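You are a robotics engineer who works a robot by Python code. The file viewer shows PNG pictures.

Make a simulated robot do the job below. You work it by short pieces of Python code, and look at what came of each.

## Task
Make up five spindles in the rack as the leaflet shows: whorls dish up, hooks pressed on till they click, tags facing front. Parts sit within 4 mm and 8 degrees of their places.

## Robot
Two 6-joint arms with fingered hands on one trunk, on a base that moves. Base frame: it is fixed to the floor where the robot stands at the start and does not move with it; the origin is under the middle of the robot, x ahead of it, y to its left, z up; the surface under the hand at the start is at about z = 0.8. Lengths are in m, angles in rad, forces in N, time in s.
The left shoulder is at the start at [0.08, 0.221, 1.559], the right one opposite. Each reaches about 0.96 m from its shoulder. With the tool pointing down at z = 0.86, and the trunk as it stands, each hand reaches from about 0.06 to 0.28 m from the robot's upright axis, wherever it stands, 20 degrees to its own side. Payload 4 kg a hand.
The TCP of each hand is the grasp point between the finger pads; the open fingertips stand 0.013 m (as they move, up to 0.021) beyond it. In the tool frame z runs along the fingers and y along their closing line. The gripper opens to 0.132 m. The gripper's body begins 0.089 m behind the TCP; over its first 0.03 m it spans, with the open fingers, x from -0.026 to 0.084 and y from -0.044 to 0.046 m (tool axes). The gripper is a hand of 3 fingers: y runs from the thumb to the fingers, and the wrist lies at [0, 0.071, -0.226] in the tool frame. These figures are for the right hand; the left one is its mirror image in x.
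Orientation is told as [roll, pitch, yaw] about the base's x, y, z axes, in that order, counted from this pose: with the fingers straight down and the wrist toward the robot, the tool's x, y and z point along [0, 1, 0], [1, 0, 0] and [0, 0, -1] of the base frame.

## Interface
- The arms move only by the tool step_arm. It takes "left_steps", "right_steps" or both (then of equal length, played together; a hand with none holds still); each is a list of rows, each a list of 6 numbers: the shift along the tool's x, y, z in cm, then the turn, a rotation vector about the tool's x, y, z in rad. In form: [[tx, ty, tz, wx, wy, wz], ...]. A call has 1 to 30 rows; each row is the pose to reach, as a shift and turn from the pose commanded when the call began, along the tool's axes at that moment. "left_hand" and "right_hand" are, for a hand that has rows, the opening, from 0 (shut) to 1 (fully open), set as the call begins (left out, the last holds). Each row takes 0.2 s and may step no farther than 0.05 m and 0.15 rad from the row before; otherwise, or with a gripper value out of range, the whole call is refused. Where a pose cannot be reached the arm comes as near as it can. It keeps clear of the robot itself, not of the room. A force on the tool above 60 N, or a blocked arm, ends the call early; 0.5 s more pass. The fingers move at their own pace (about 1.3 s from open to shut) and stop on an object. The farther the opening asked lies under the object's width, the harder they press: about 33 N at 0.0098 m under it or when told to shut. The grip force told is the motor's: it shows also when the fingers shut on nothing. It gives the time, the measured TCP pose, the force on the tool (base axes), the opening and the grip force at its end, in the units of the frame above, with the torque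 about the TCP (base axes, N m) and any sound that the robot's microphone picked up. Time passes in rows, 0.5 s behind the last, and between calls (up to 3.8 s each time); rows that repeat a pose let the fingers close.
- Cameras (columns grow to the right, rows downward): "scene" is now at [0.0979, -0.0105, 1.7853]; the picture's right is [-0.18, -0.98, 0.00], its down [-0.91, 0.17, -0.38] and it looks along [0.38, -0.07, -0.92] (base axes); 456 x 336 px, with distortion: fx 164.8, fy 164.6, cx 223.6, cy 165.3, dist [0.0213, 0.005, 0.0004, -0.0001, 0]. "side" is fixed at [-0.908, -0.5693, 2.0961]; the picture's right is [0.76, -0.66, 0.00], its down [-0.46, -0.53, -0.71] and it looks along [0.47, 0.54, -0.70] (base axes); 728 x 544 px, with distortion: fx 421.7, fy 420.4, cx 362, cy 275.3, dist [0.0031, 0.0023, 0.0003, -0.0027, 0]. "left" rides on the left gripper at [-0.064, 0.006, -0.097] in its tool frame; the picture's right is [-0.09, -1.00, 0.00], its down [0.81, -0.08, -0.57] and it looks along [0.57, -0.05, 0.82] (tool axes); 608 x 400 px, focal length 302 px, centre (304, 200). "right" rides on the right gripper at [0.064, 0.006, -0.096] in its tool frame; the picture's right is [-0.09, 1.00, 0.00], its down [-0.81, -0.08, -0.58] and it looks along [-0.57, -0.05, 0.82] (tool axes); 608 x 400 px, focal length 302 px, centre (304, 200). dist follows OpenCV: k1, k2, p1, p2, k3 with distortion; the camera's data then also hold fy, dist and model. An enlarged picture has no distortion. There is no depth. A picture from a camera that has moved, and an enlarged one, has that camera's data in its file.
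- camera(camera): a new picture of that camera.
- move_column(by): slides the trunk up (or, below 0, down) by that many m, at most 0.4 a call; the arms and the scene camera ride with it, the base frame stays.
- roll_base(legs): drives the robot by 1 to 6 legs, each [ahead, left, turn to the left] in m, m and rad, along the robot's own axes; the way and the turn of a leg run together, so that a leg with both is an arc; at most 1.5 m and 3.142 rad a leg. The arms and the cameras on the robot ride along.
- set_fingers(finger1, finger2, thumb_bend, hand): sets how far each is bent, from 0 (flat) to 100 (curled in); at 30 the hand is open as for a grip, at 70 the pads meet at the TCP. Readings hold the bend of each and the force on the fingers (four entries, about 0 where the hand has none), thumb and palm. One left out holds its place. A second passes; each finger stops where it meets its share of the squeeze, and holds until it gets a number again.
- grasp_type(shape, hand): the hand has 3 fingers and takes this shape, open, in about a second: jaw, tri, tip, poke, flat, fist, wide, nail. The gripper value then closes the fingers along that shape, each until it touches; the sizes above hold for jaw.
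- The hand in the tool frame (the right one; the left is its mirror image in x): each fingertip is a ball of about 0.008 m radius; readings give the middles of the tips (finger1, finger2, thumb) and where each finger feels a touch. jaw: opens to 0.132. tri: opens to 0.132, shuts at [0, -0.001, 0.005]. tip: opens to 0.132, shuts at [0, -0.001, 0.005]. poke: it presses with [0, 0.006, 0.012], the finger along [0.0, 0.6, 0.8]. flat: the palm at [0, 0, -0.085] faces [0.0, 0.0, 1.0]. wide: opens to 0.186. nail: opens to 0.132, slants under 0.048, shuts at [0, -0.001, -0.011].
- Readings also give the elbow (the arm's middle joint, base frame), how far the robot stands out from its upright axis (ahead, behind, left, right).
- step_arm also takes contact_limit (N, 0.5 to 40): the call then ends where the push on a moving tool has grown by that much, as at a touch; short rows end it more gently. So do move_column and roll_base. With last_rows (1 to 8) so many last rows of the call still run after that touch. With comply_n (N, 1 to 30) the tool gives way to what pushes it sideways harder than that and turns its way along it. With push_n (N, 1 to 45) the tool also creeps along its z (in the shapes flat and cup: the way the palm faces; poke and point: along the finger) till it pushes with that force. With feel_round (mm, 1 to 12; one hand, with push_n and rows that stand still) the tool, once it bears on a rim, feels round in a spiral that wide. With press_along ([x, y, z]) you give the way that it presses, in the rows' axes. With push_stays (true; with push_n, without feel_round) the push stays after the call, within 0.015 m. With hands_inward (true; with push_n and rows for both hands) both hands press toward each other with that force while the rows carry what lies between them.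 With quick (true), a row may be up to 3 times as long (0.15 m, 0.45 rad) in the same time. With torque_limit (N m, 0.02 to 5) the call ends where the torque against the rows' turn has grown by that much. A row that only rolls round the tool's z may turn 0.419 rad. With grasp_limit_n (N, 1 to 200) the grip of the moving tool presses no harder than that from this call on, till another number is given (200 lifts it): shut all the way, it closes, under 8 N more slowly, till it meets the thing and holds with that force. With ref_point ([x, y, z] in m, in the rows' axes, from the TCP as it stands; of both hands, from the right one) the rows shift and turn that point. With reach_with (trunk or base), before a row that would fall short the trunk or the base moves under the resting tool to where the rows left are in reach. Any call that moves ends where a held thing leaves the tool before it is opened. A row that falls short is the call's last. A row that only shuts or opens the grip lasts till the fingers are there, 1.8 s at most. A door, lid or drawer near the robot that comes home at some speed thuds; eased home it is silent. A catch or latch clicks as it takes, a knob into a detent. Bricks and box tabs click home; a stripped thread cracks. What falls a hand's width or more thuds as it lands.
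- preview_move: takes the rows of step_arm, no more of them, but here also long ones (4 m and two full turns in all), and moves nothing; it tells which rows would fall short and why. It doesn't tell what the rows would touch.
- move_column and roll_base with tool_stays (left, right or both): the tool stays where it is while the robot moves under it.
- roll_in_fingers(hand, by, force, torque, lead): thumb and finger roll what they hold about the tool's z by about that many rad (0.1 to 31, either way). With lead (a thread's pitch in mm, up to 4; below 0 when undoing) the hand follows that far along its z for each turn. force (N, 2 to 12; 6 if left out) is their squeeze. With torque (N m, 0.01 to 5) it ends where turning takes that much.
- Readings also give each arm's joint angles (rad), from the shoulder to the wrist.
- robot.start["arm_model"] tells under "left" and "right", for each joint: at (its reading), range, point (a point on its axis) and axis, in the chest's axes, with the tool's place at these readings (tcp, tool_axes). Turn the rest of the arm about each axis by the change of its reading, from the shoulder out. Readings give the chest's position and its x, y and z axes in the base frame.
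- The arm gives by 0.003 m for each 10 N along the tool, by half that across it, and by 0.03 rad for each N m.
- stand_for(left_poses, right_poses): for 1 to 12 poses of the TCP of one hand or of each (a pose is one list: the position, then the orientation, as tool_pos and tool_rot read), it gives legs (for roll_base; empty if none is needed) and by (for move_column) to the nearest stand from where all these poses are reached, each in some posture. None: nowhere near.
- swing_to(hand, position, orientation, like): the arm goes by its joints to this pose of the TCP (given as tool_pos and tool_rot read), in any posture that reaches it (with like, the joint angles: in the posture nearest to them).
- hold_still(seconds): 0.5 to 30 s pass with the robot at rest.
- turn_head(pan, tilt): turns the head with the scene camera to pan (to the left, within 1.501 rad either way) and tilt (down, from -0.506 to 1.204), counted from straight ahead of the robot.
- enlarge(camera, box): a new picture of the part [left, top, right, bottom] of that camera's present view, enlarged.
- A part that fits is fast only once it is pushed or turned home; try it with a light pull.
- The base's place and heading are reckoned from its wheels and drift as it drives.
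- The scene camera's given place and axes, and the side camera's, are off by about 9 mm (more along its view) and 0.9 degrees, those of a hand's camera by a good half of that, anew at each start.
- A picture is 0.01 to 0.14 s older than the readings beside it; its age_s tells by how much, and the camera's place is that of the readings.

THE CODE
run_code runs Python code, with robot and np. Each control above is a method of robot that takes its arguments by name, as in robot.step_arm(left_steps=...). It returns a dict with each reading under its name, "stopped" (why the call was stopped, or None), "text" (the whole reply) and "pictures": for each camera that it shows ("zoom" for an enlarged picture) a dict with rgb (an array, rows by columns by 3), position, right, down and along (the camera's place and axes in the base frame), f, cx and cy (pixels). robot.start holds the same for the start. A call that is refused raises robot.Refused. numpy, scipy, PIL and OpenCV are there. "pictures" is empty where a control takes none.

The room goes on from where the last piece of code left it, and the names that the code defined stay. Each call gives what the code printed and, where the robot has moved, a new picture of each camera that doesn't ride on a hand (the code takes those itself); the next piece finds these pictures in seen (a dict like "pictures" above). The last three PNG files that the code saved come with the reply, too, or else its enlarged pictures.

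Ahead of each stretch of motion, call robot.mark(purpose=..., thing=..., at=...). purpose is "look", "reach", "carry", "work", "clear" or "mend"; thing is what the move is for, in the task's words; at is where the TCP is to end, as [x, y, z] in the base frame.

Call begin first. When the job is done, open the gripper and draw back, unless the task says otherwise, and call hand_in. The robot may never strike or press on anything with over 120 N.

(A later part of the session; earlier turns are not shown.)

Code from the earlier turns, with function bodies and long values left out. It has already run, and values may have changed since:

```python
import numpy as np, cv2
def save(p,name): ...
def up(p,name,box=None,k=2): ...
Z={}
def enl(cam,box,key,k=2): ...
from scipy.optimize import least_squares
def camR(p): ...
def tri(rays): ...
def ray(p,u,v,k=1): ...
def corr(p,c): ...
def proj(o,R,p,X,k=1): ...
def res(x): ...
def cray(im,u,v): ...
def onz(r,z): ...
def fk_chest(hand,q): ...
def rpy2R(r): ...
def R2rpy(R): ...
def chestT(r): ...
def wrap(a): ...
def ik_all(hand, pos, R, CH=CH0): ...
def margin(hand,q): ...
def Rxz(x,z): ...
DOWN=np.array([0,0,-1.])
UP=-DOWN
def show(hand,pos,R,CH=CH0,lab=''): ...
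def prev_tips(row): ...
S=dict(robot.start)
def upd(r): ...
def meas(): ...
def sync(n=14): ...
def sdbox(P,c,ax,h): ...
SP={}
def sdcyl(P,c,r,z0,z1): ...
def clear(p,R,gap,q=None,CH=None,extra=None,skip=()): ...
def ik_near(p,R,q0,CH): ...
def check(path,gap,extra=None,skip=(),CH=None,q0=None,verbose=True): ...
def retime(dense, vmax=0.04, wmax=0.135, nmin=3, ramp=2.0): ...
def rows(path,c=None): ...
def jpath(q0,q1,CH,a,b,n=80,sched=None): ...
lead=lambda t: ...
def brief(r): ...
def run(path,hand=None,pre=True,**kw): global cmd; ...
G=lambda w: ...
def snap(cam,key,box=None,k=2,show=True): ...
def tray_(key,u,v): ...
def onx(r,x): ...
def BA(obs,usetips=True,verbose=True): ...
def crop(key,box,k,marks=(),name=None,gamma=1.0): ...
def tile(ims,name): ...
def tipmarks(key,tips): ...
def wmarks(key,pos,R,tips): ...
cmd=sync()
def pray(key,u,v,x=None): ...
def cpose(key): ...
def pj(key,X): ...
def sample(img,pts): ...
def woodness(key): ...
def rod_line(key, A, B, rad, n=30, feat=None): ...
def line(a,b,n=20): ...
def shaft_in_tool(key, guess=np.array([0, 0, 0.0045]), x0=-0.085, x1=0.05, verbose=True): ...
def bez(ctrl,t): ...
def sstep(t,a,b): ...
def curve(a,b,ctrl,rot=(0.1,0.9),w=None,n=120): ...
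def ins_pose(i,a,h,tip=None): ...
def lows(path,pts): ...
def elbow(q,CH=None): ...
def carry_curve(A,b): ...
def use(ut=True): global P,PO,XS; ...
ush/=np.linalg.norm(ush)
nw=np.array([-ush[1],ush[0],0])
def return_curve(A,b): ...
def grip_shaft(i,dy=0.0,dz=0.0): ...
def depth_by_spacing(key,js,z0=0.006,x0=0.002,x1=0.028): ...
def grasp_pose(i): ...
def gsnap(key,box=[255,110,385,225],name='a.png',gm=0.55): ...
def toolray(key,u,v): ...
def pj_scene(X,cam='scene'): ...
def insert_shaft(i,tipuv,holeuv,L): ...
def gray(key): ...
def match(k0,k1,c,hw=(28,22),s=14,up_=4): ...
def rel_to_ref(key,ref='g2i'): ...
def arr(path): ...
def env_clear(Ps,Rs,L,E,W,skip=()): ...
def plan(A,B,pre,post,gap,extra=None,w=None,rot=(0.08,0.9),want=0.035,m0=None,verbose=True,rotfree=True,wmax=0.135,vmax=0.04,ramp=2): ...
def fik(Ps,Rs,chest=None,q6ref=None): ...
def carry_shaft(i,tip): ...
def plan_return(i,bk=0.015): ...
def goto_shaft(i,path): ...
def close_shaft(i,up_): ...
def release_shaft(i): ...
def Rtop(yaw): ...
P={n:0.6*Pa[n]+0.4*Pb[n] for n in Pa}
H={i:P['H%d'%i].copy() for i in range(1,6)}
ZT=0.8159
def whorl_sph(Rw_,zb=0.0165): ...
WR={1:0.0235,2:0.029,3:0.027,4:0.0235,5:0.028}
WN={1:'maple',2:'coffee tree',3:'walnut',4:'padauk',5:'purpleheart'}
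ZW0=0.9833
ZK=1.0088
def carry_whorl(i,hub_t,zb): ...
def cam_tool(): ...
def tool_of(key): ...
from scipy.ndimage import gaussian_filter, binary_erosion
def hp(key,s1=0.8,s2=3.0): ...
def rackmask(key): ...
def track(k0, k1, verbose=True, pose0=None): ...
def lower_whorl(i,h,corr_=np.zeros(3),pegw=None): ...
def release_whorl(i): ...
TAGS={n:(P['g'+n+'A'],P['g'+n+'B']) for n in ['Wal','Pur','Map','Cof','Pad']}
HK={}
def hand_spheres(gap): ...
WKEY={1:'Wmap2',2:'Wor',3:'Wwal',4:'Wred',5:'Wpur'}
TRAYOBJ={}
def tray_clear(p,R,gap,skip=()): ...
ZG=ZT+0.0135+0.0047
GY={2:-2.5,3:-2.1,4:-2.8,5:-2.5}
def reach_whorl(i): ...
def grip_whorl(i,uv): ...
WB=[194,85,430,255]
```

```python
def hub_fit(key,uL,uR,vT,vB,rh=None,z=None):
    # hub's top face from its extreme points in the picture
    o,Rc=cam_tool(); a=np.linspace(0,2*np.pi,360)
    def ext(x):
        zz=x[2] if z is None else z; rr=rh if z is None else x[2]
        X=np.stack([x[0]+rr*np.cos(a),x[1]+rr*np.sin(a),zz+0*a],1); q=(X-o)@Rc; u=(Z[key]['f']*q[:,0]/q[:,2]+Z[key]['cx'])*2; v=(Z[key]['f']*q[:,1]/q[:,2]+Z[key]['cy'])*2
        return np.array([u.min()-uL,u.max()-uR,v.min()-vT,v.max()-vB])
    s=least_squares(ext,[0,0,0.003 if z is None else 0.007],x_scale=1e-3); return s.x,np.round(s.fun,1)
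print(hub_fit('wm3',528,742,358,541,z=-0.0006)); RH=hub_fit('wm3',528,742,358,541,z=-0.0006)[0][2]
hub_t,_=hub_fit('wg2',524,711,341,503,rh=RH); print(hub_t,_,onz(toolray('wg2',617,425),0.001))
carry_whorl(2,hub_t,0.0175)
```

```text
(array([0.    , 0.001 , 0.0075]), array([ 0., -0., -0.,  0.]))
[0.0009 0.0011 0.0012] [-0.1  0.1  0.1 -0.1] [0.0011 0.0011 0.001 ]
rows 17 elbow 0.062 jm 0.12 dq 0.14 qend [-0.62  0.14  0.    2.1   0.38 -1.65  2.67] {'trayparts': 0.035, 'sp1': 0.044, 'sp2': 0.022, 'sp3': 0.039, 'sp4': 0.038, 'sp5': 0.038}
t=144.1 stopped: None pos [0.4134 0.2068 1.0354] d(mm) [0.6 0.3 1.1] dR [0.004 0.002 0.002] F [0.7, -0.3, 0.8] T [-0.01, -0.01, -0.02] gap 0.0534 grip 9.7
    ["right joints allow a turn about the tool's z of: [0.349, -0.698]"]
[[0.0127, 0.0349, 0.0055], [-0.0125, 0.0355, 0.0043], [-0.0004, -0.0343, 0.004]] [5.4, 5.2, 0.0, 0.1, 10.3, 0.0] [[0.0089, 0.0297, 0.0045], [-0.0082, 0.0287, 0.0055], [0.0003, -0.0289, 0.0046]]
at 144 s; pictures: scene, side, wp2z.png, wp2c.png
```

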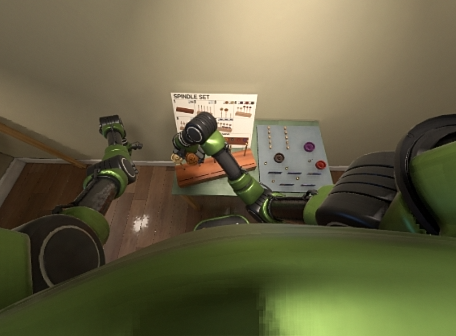

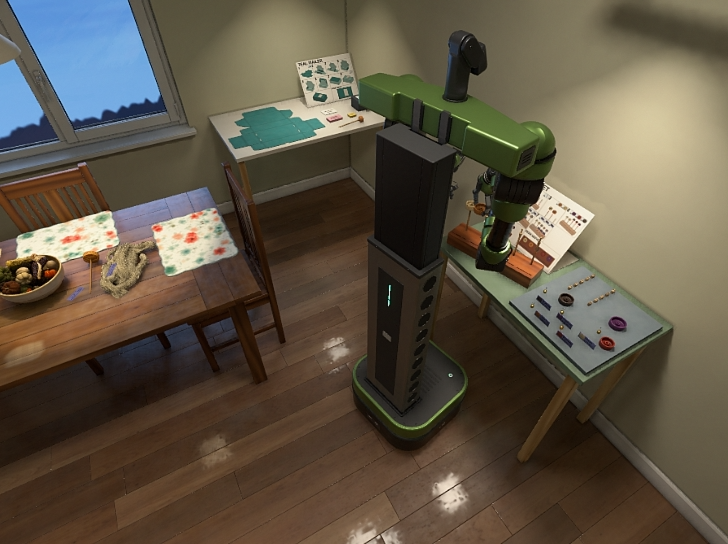

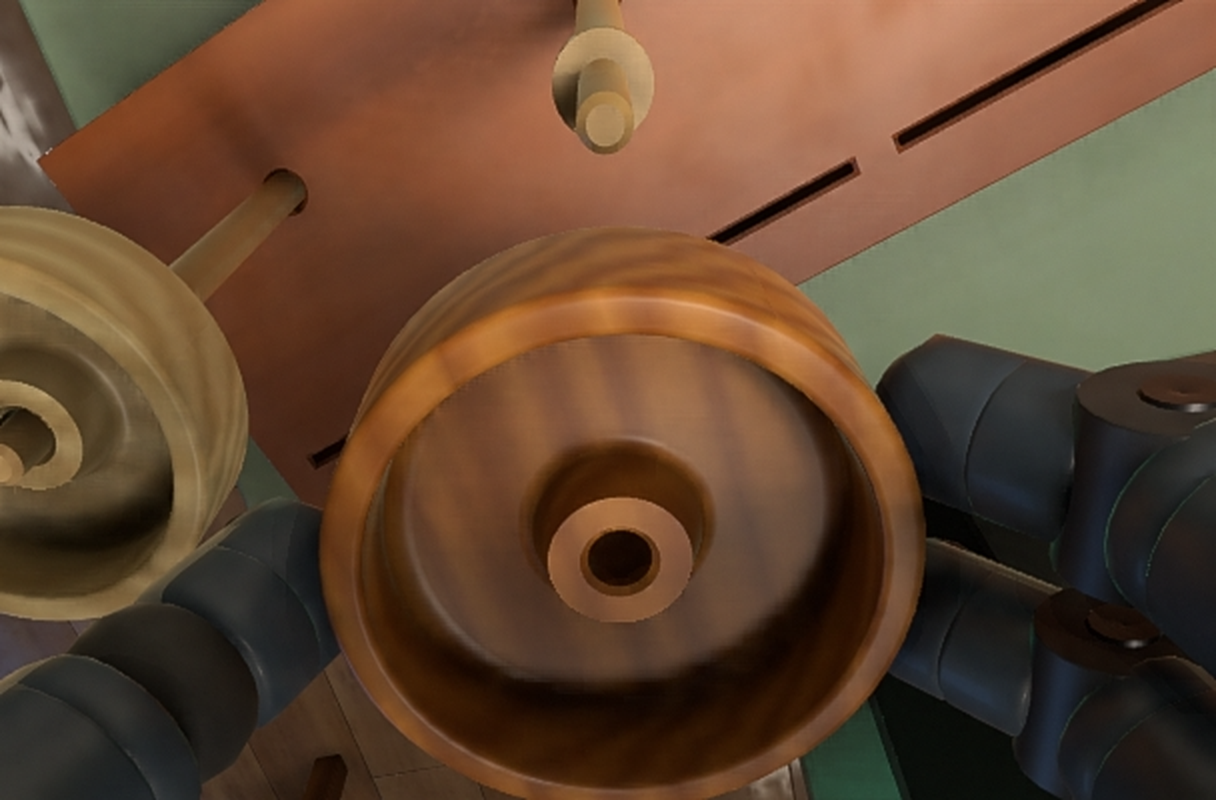

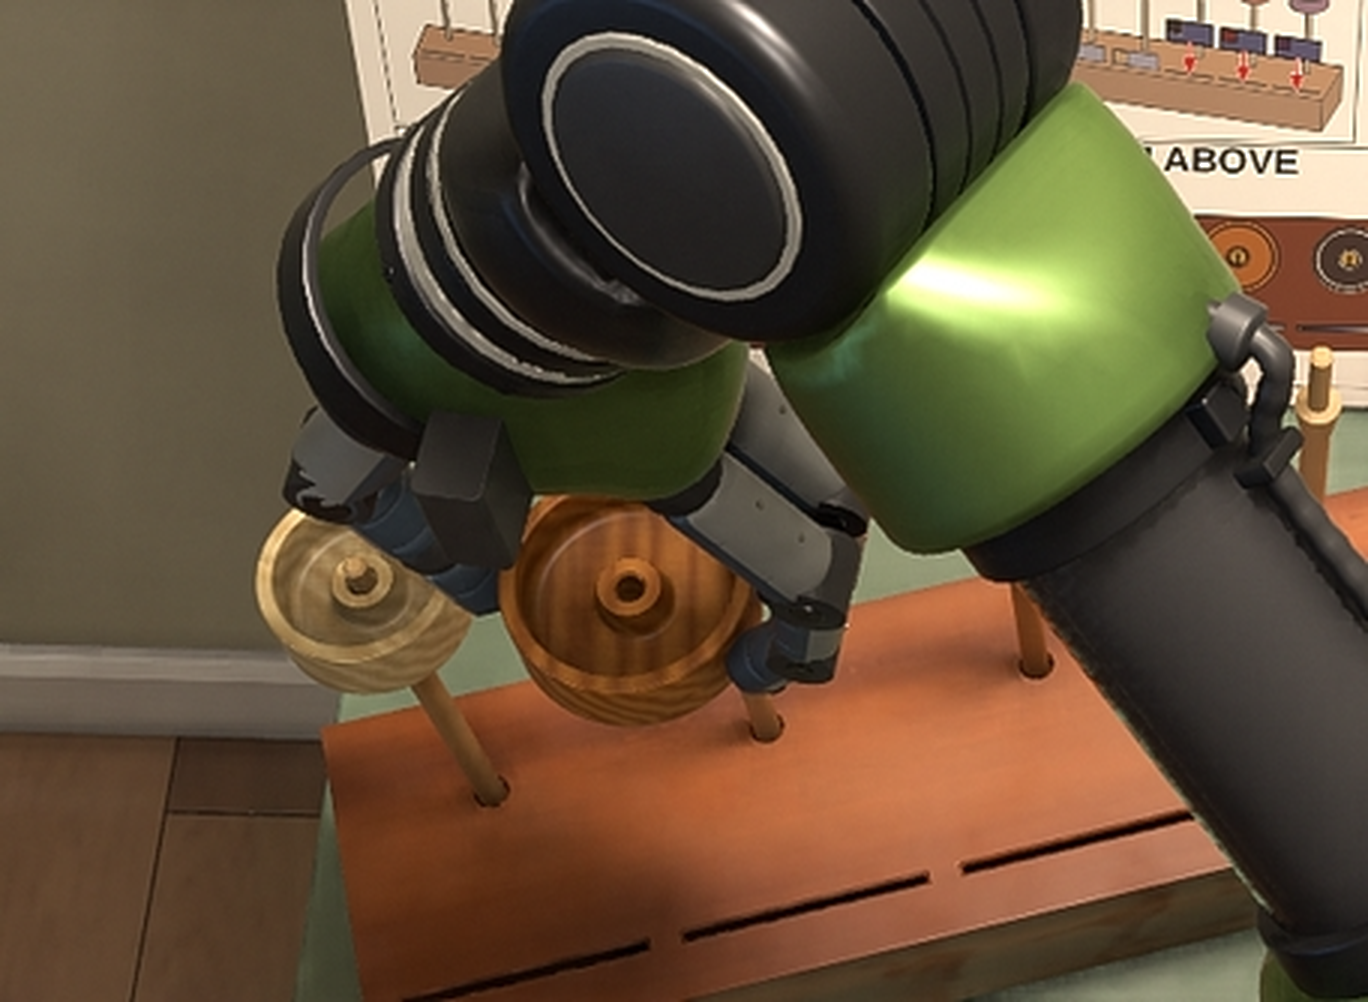

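```python
def place_whorl(i,ext,peguv,tol=0.0011):
    key='wp%dz'%i; hub,e=hub_fit(key,*ext,rh=RH); hole_t=hub+np.array([0,0,0.0166]); pt,Rt=tool_of(key); pegw=onz(pray(key,*peguv),ZK)
    print('hub',hub,e,'peg',pegw,'lean',np.round((pegw-H[i])[:2]*1000,1))
    A=cmd; dl=pegw-(pt+Rt@hole_t); h0=-dl[2]; dl[2]=0; err=pt-A[0]; err[2]=0
    tg=A[0]+dl+0.5*err+DOWN*(h0-0.0032)
    fin=tg+DOWN*0.029; print('clear at the end',{k:round(v,3) for k,v in clear(fin,A[1],2*WR[i]+0.008,skip=('sp%d'%i,)).items() if v<0.03})
    run(retime(curve(A,(tg,A[1]),[A[0]+dl*0.8]),vmax=0.012,ramp=1)+[(tg,A[1])]); snap('right','wh%d'%i,k=2,show=False)
    p1,R1=track('wp%d'%i,'wh%d'%i); e=pegw-(p1+R1@hole_t); print('peg - hole (base, mm)',np.round(e*1000,2))
    global LAST; LAST=(pegw,hole_t,e)
    if np.hypot(e[0],e[1])<tol: return lower_whorl(i,-e[2],np.array([e[0],e[1],0])*0.5,pegw)
r=place_whorl(2,(547,693,497,623),(604,126))
```

```text
hub [0.0016 0.0009 0.0006] [ 0.1 -0.1 -0.1  0.1] peg [0.4472 0.1941 1.0088] lean [-1.   0.6]
clear at the end {'sp1': 0.007, 'sp3': 0.014}
t=145.5 stopped: None pos [0.4471 0.1944 1.0293] d(mm) [0.6 0.4 0.6] dR [-0.001  0.     0.001] F [-0.3, -0.5, 0.0] T [0.0, 0.05, 0.02] gap 0.0534 grip 9.9
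    ["right joints allow a turn about the tool's z of: [0.349, -0.698]"]
track n 8788 corr 0.74 dx [-1.02  1.17  0.21] drot [0.     0.0002 0.0005]
peg - hole (base, mm) [ 1.24 -0.84 -4.63]
at 146 s; pictures: scene, side
```

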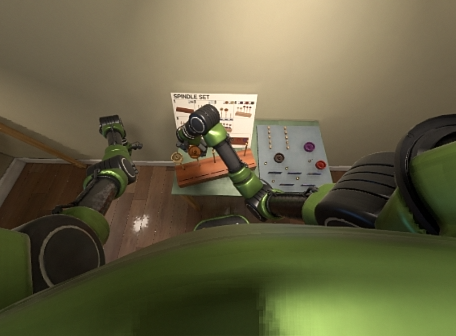

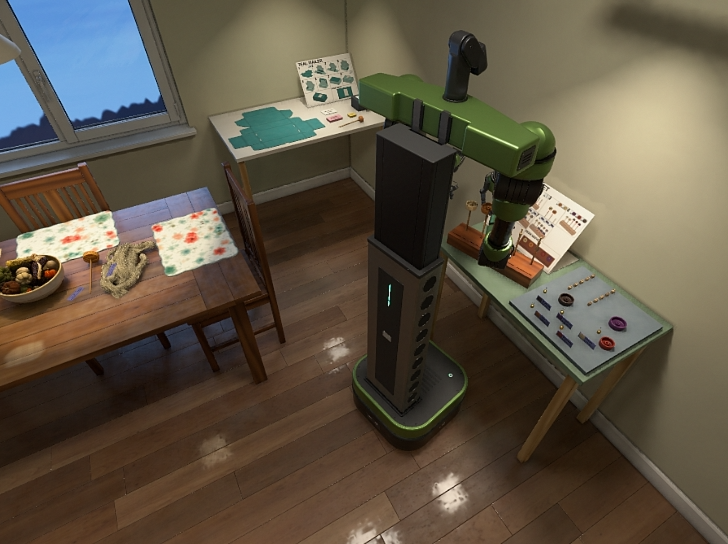

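```python
HELD=[None]
def rackmask(key):
    a=np.asarray(Z[key]['rgb']).astype(float); m=(a[...,0]>1.32*a[...,1])&(a[...,0]>1.7*a[...,2])&(a[...,0]>50)
    m=cv2.morphologyEx(m.astype(np.uint8),cv2.MORPH_CLOSE,np.ones((11,11),np.uint8)); an=np.linspace(0,2*np.pi,40); p=Z[key]
    def blank(o,R,c,r,z0,z1):
        X=np.concatenate([np.stack([c[0]+r*np.cos(an),c[1]+r*np.sin(an),z+0*an],1) for z in (z0,z1)]); q=(X-o)@R
        if q[:,2].min()<0.01: return
        u=np.stack([p['f']*q[:,0]/q[:,2]+p['cx'],p['f']*q[:,1]/q[:,2]+p['cy']],1); cv2.fillConvexPoly(m,cv2.convexHull(np.clip(u,-3000,3000).astype(np.int32)),0)
    if HELD[0]: blank(*cam_tool(),(0.001,0.001),HELD[0]+0.003,-0.006,0.02)
    for j,(zt,wr) in SP.items():
        if wr: blank(*cpose(key),H[j],wr+0.005,ZW0-0.002,ZW0+0.023)
    return binary_erosion(m,iterations=4)
HELD[0]=WR[2]; pegw,hole_t,_=LAST
p1,R1=track('wp2','wh2'); e=pegw-(p1+R1@hole_t); print('peg - hole (base, mm)',np.round(e*1000,2))
up(Z['wp2'],'a.png'); up(Z['wh2'],'b.png')
```

```text
track n 2588 corr 0.99 dx [-1.06  0.56 -0.17] drot [0.0006 0.0004 0.0003]
peg - hole (base, mm) [ 1.31 -0.3  -4.28]
at 146 s; pictures: a.png, b.png
```

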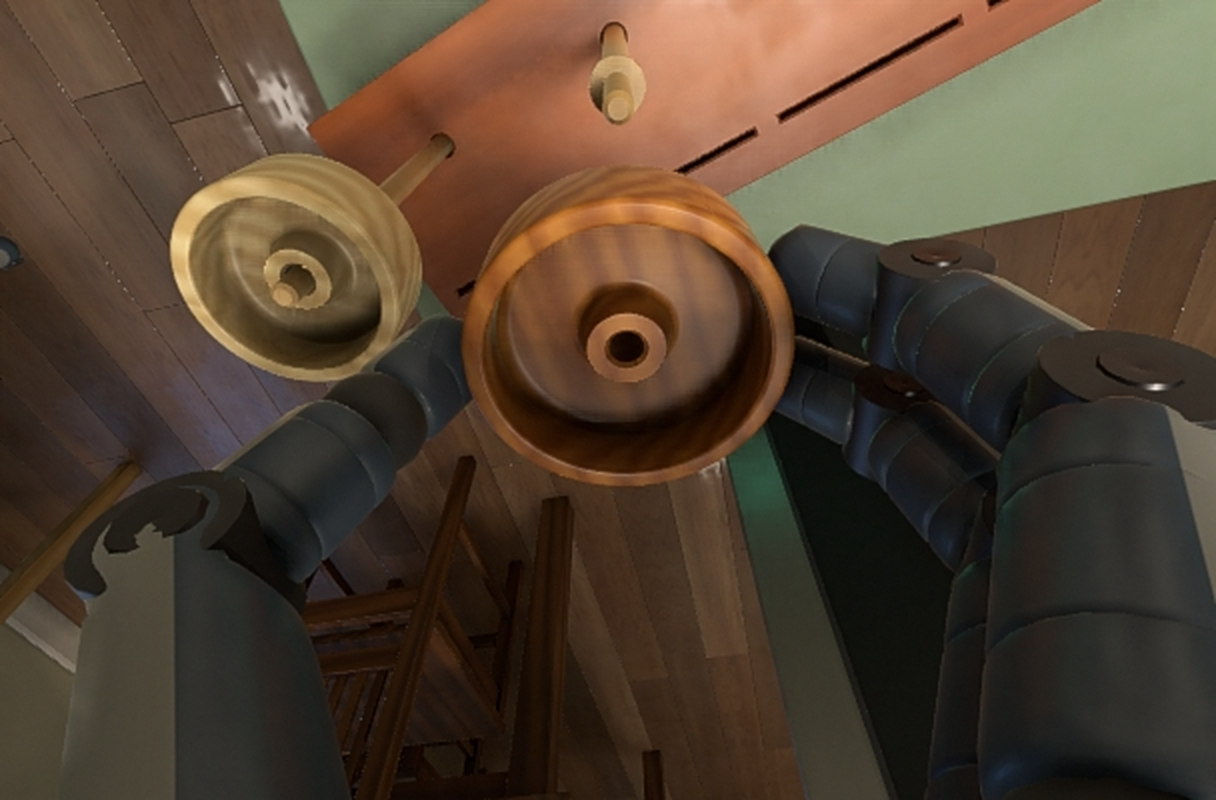

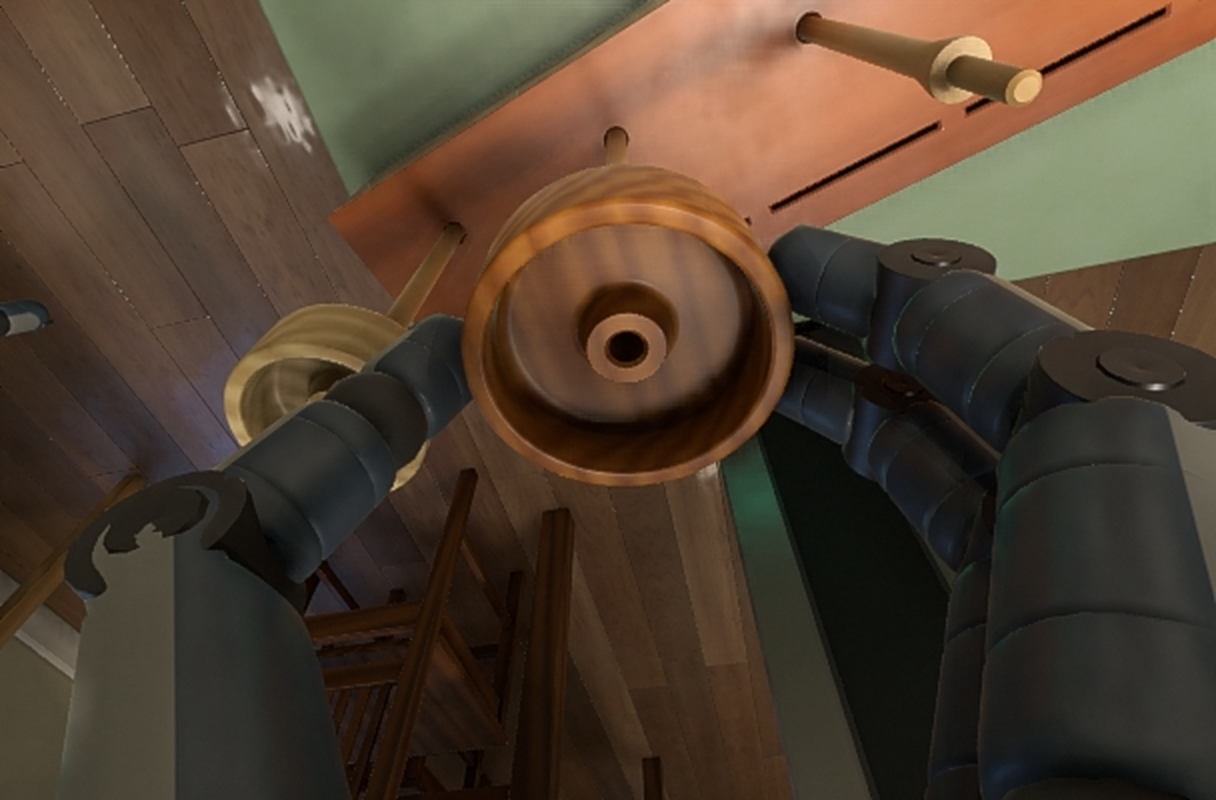

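```python
def lower_whorl(i,h,corr_=np.zeros(3),pegw=None):
    A=cmd; cen=H[i]-pegw; cen[2]=0; tot=h+0.0255+0.003; n=11; path=[]
    for k in range(n):
        dz=tot*((k+1)/n)**1.5; f=np.clip((dz-h-0.003)/0.008,0,1); path.append((A[0]+corr_+cen*0.6*f+DOWN*dz,A[1]))
    r=run(path,contact_limit=3); print('went',A[0][2]-cmd[0][2],'of',h+0.0255,S['right_finger forces'])
    snap('right','wd%d'%i,WB,k=2); return r
r=lower_whorl(2,0.0043,np.array([e[0],e[1],0]),pegw)
```

```text
t=148.4 stopped: stopped in row 11 (right hand): the force on the tool changed by as much as was asked; the commanded pose now lies on the row's line, as far along as the tool got pos [0.4493 0.1939 1.0006] d(mm) [ 1.1 -0.4 -0.3] dR [-0.003 -0.001  0.001] F [-0.2, 0.9, 0.8] T [0.04, 0.02, 0.03] gap 0.0535 grip 10.5
    ["right joints allow a turn about the tool's z of: [0.349, -0.873]", "stopped in row 11 (right hand): the force on the tool changed by as much as was asked; the commanded pose now lies on the row's line, as far along as the tool got"]
went 0.027791948304074277 of 0.0298 [5.6, 5.5, 0.0, 0.0, 10.9, 0.0]
at 148 s; pictures: scene, side, wd2.png
```

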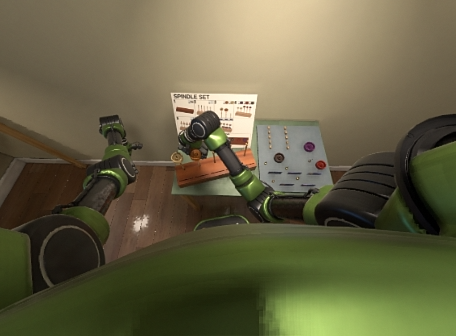

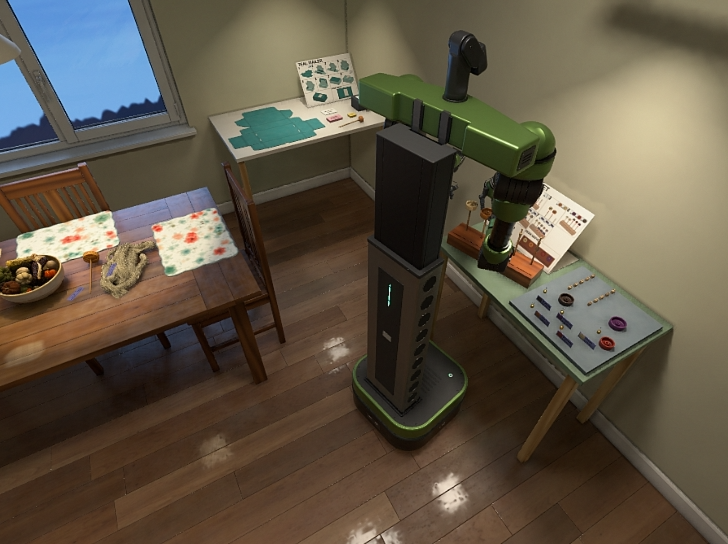

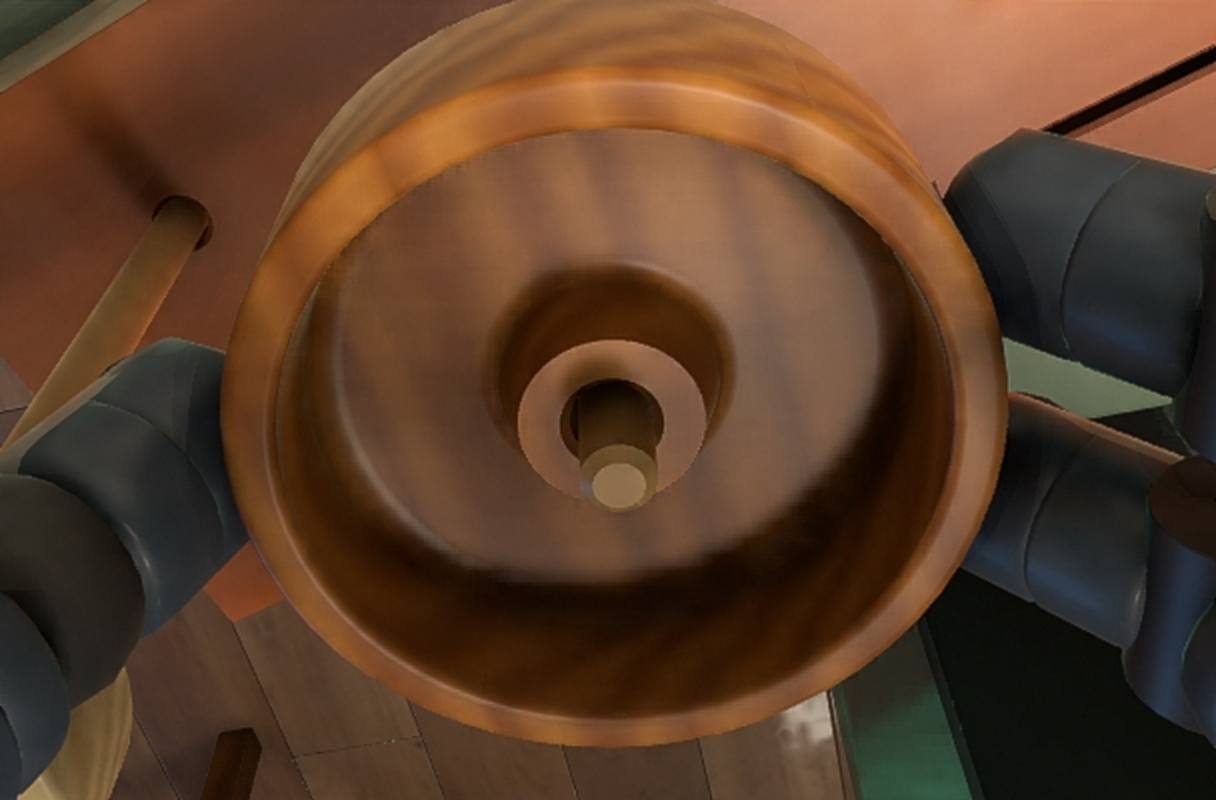

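```python
del TRAYOBJ['wh2']
release_whorl(2); snap('right','wr2',k=2)
reach_whorl(3)
```

```text
t=150.8 stopped: None pos [0.4492 0.1933 1.0333] d(mm) [ 1.  -1.   0.4] dR [-0.001 -0.001  0.001] F [-1.0, -0.2, 0.6] T [0.02, -0.06, -0.01] gap 0.0649 grip 0.1
    ["right joints allow a turn about the tool's z of: [0.349, -0.698]"]
rows 14 elbow 0.058 jm 0.12 dq 0.15 qend [ 0.63  0.02 -0.    1.74  0.71 -1.78  1.61] {'trayparts': 0.042, 'sp2': 0.034, 'sp3': 0.041, 'sp4': 0.048, 'sp5': 0.038}
t=154.6 stopped: None pos [ 0.4306 -0.2476  0.8681] d(mm) [1.  0.1 0. ] dR [ 0.001 -0.002 -0.002] F [0.1, 0.5, 0.7] T [0.02, -0.03, -0.03] gap 0.0651 grip 0.0
    ["right joints allow a turn about the tool's z of: [1.396, -0.349]"]
predicted [620.0757 281.7145]
at 155 s; pictures: scene, side, wr2.png, wa3.png
```

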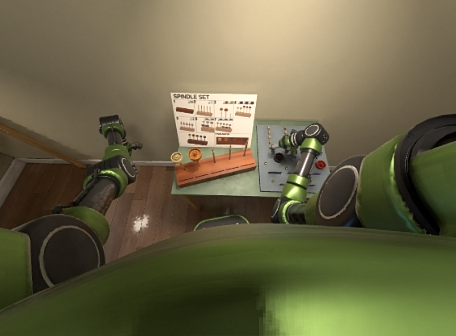

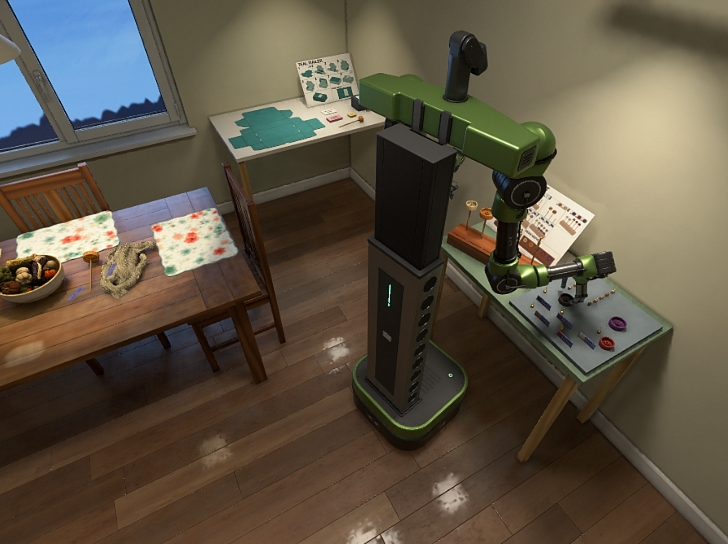

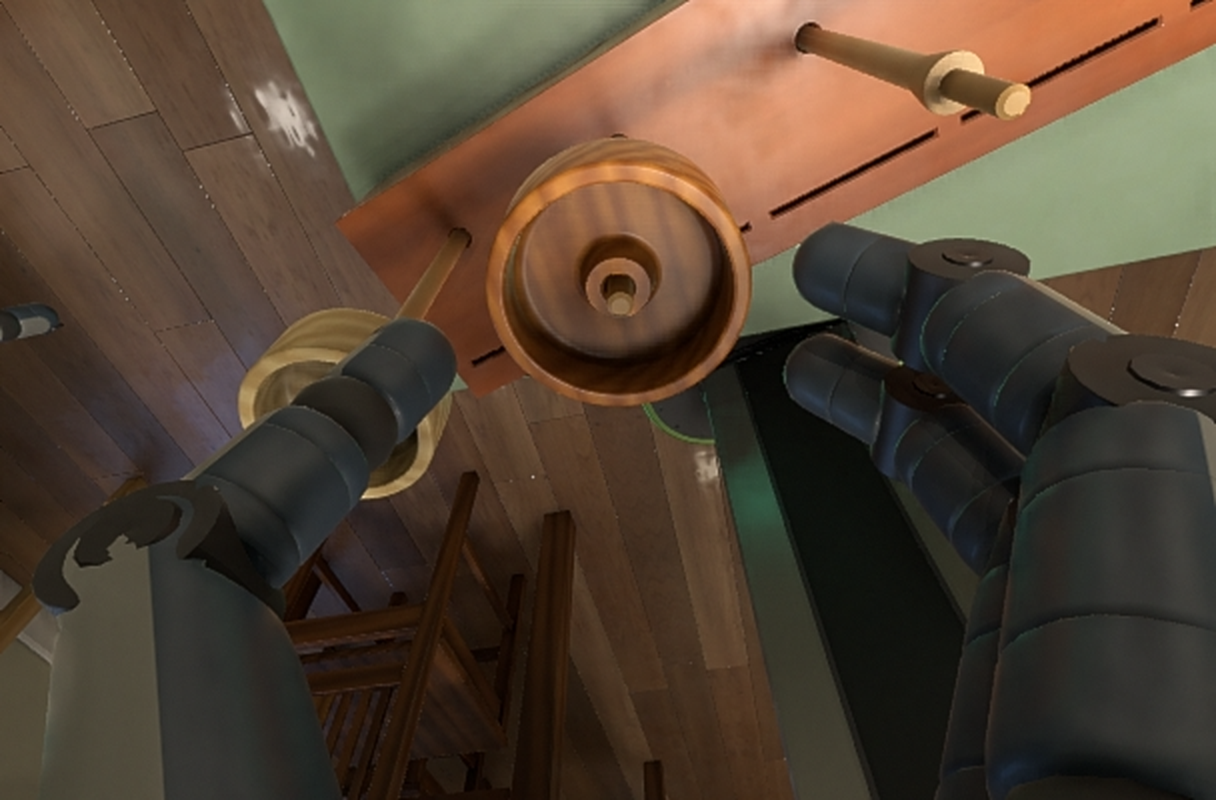

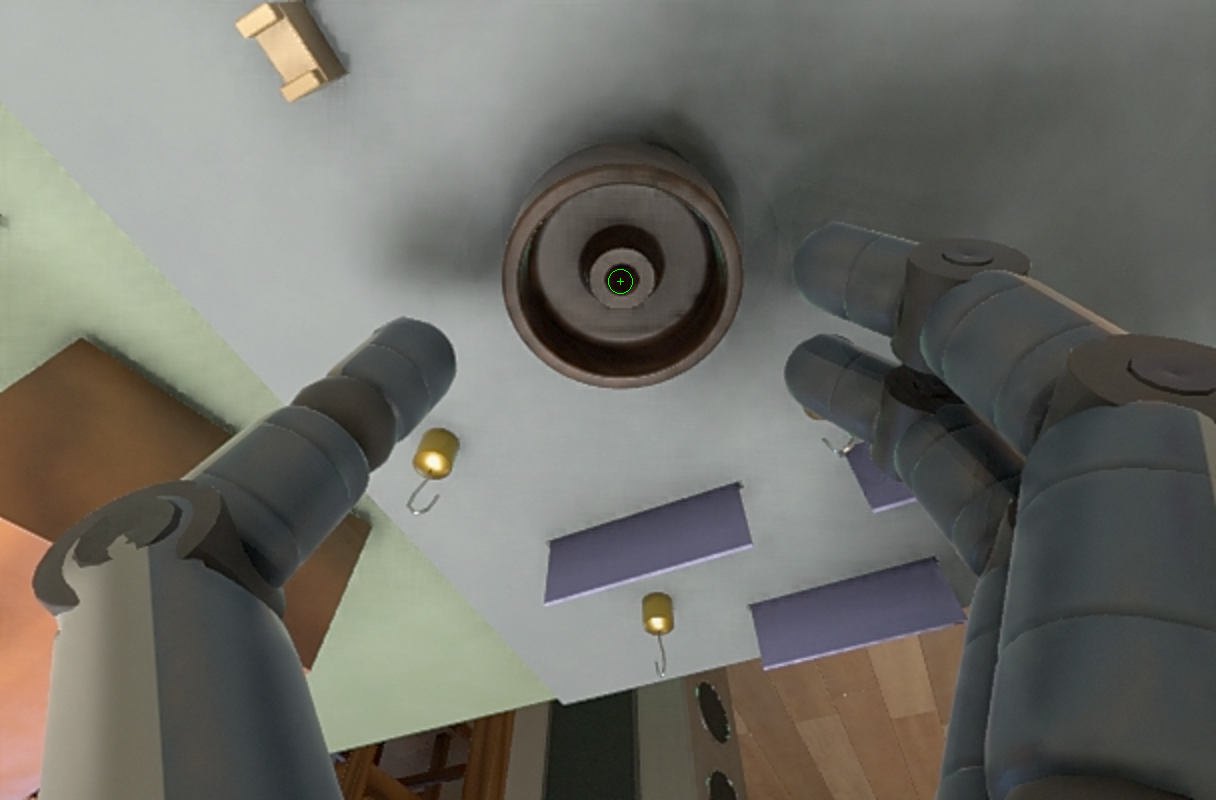

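```python
snap('right','hkA1',[170,200,270,266],k=2,show=False); snap('right','hkB1',[280,285,380,351],k=2,show=False)
for i in (3,4,5):
    SP_=dict(SP); SP[i-1]=(1.01,WR[i-1]); out=[]
    for yaw in (-2.0,-2.1,-2.2,-2.3,-2.4,-2.5,-2.6):
        p_=np.array([*H[i][:2],1.001]); c=clear(p_,Rtop(yaw),2*WR[i]+0.008,skip=('sp%d'%i,)); out.append((yaw,round(min(c.values()),4),round(float(fik(np.array([p_+[-0.03,0.01,0.035]]),np.array([Rtop(yaw)]),q6ref=1.5)[4][0]),2)))
    SP.clear(); SP.update(SP_); print(i,out)
WY={3:-2.25,4:-2.35,5:-2.5}
grip_whorl(3,(622,278))
HELD[0]=WR[3]
carry_whorl(3,np.array([0.001,0.001]),0.0175)
```

```text
3 [(-2.0, 0.0077, 0.3), (-2.1, 0.0115, 0.31), (-2.2, 0.0158, 0.23), (-2.3, 0.0202, 0.14), (-2.4, 0.0245, 0.05), (-2.5, 0.0289, -0.04), (-2.6, 0.0334, -0.13)]
4 [(-2.0, 0.0106, 0.2), (-2.1, 0.0143, 0.25), (-2.2, 0.0183, 0.26), (-2.3, 0.0226, 0.25), (-2.4, 0.0271, 0.23), (-2.5, 0.0312, 0.14), (-2.6, 0.0353, 0.05)]
5 [(-2.0, 0.0124, 0.09), (-2.1, 0.0165, 0.14), (-2.2, 0.021, 0.19), (-2.3, 0.0257, 0.23), (-2.4, 0.0302, 0.23), (-2.5, 0.0347, 0.22), (-2.6, 0.0392, 0.21)]
hub in tool [0.0006 0.0006 0.0353]
t=155.9 stopped: None pos [ 0.4313 -0.2478  0.8339] d(mm) [ 0.7  0.1 -0.2] dR [ 0.001 -0.002 -0.002] F [-0.1, -0.2, -0.4] T [-0.01, -0.02, -0.01] gap 0.0651 grip 0.0
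    ["right joints allow a turn about the tool's z of: [1.396, -0.524]"]
t=157.5 stopped: None pos [ 0.4311 -0.2475  0.8337] d(mm) [ 0.5  0.4 -0.4] dR [-0.001 -0.001 -0.002] F [-0.2, -0.2, 0.2] T [-0.05, 0.01, 0.04] gap 0.0486 grip 10.1
    ["right joints allow a turn about the tool's z of: [1.396, -0.524]"]
[[0.0121, 0.0324, 0.0048], [-0.0116, 0.0333, 0.005], [-0.0006, -0.0333, 0.0043]] [4.7, 4.7, 0.1, 0.0, 9.1, 0.0] [[0.0101, 0.027, 0.0048], [-0.0093, 0.0274, 0.0051], [-0.0004, -0.026, 0.0035]]
rows 14 elbow 0.055 jm 0.12 dq 0.15 qend [-0.49  0.06  0.    2.21  0.25 -1.62  2.84] {'rack': 0.059, 'trayparts': 0.036, 'sp2': 0.024, 'sp3': 0.014, 'sp4': 0.04, 'sp5': 0.04}
t=160.9 stopped: None pos [0.4276 0.137  1.0336] d(mm) [-0.3  1.1 -0.7] dR [-0.     0.003 -0.002] F [0.2, 0.2, -0.8] T [0.01, 0.0, -0.02] gap 0.0487 grip 9.9
    ["right joints allow a turn about the tool's z of: [0.175, -0.873]"]
[[0.0121, 0.0324, 0.0048], [-0.0116, 0.0333, 0.005], [-0.0006, -0.0333, 0.0043]] [4.6, 4.5, 0.0, 0.0, 9.1, 0.1] [[0.0103, 0.0267, 0.0045], [-0.0101, 0.0272, 0.0048], [0.0001, -0.0257, 0.0038]]
at 161 s; pictures: scene, side, wg3.png, wp3z.png, wp3c.png
```

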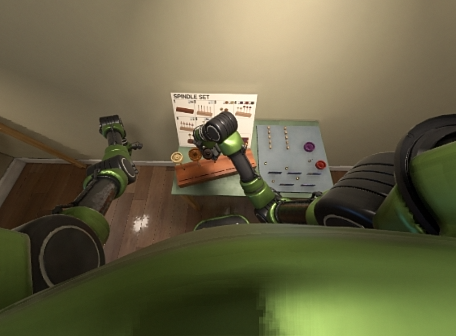

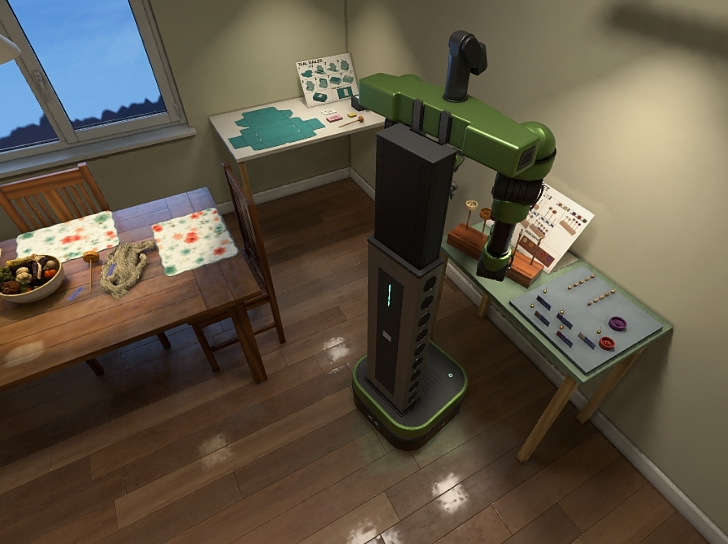

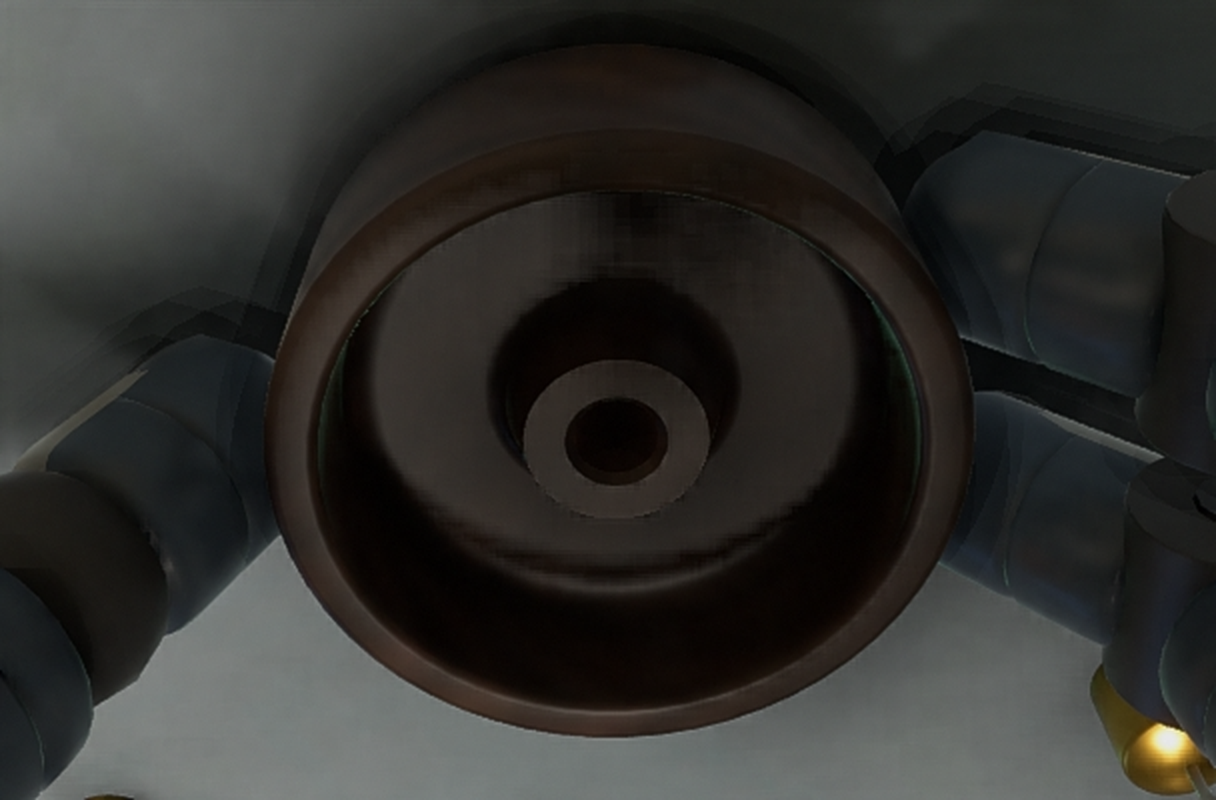

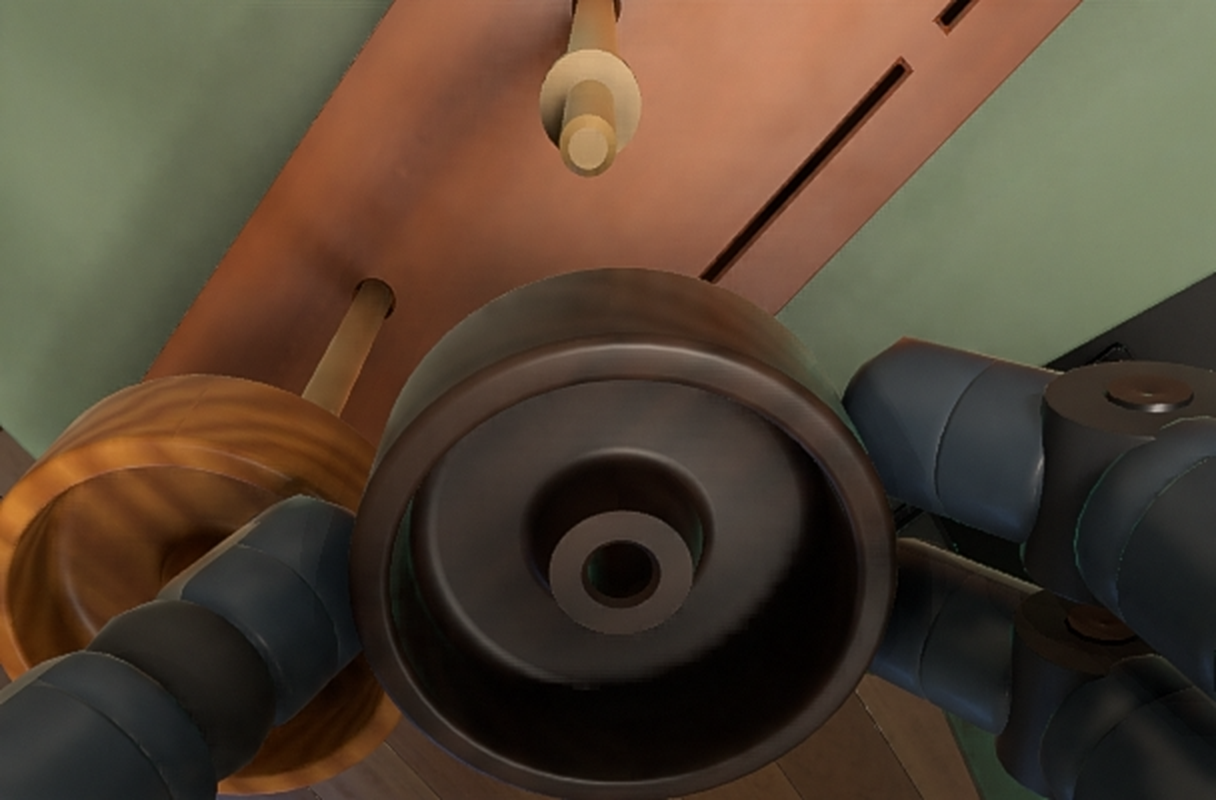

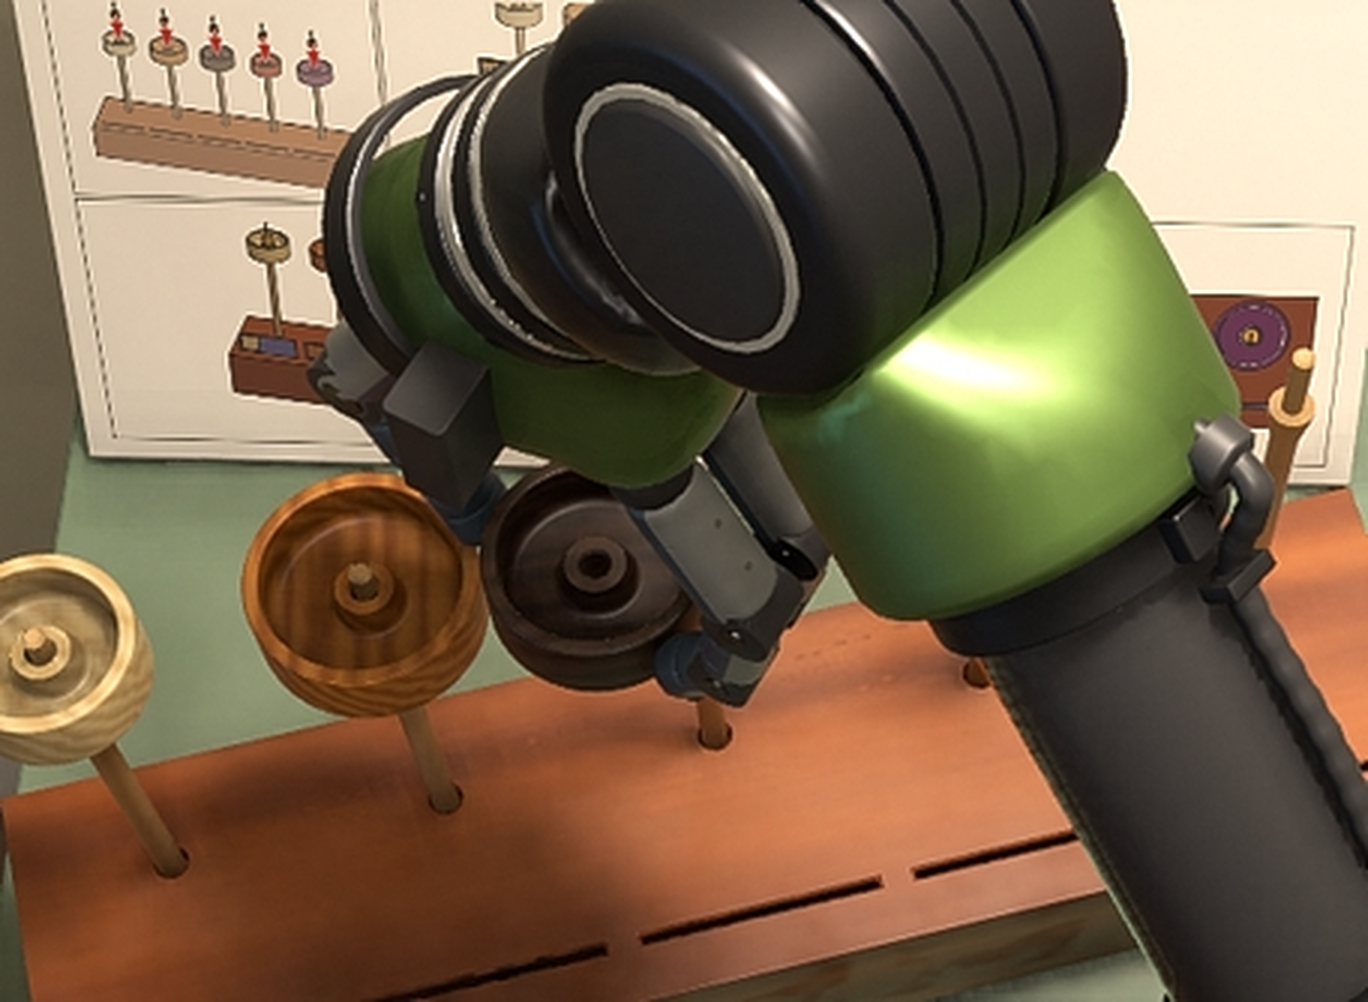

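```python
r=place_whorl(3,(549,693,510,634),(588,149))
print(r)
print(cmd[0] if isinstance(cmd,(list,tuple)) else cmd)
```

```text
hub [-0.0001  0.0008  0.001 ] [-0.1  0.1  0.1 -0.1] peg [0.4542 0.1131 1.0088] lean [0.5 1.5]
clear at the end {'sp2': 0.018, 'sp4': 0.028}
t=162.3 stopped: None pos [0.4553 0.1131 1.0295] d(mm) [-0.2 -0.  -0.9] dR [-0.     0.003 -0.002] F [-0.3, 0.3, -0.3] T [0.01, 0.03, 0.0] gap 0.0487 grip 10.1
    ["right joints allow a turn about the tool's z of: [0.175, -0.873]"]
track n 1472 corr 0.99 dx [ 0.19 -0.02 -0.25] drot [ 0.0002 -0.0002  0.0006]
peg - hole (base, mm) [ 1.02 -0.78 -3.37]
None
[0.4555 0.1131 1.0304]
at 162 s; pictures: scene, side
```

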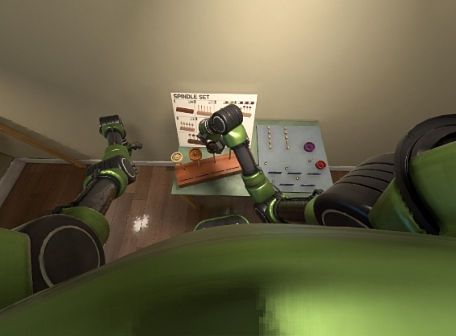

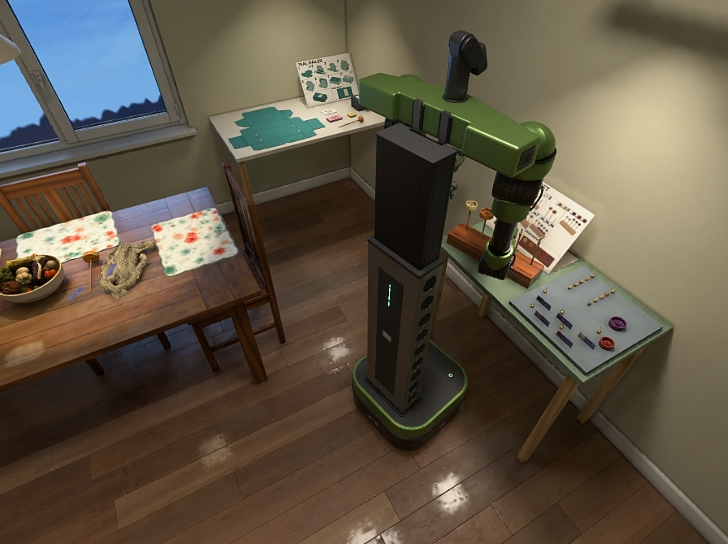

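```python
pegw,hole_t,e=LAST
r=lower_whorl(3,-e[2],np.array([e[0],e[1],0]),pegw)
print(r if not isinstance(r,dict) else r['stopped'])
```

```text
t=165.3 stopped: stopped in row 11 (right hand): the force on the tool changed by as much as was asked; the commanded pose now lies on the row's line, as far along as the tool got pos [0.4566 0.1123 1.0017] d(mm) [0.1 1.  0.6] dR [ 0.001  0.001 -0.002] F [-0.7, -0.2, -0.2] T [-0.01, 0.0, 0.01] gap 0.0487 grip 9.6
    ["right joints allow a turn about the tool's z of: [0.175, -0.873]", "stopped in row 11 (right hand): the force on the tool changed by as much as was asked; the commanded pose now lies on the row's line, as far along as the tool got"]
went 0.029295247219740528 of 0.028866168319476113 [4.9, 4.6, 0.1, 0.0, 9.1, 0.0]
stopped in row 11 (right hand): the force on the tool changed by as much as was asked; the commanded pose now lies on the row's line, as far along as the tool got
at 165 s; pictures: scene, side, wd3.png
```

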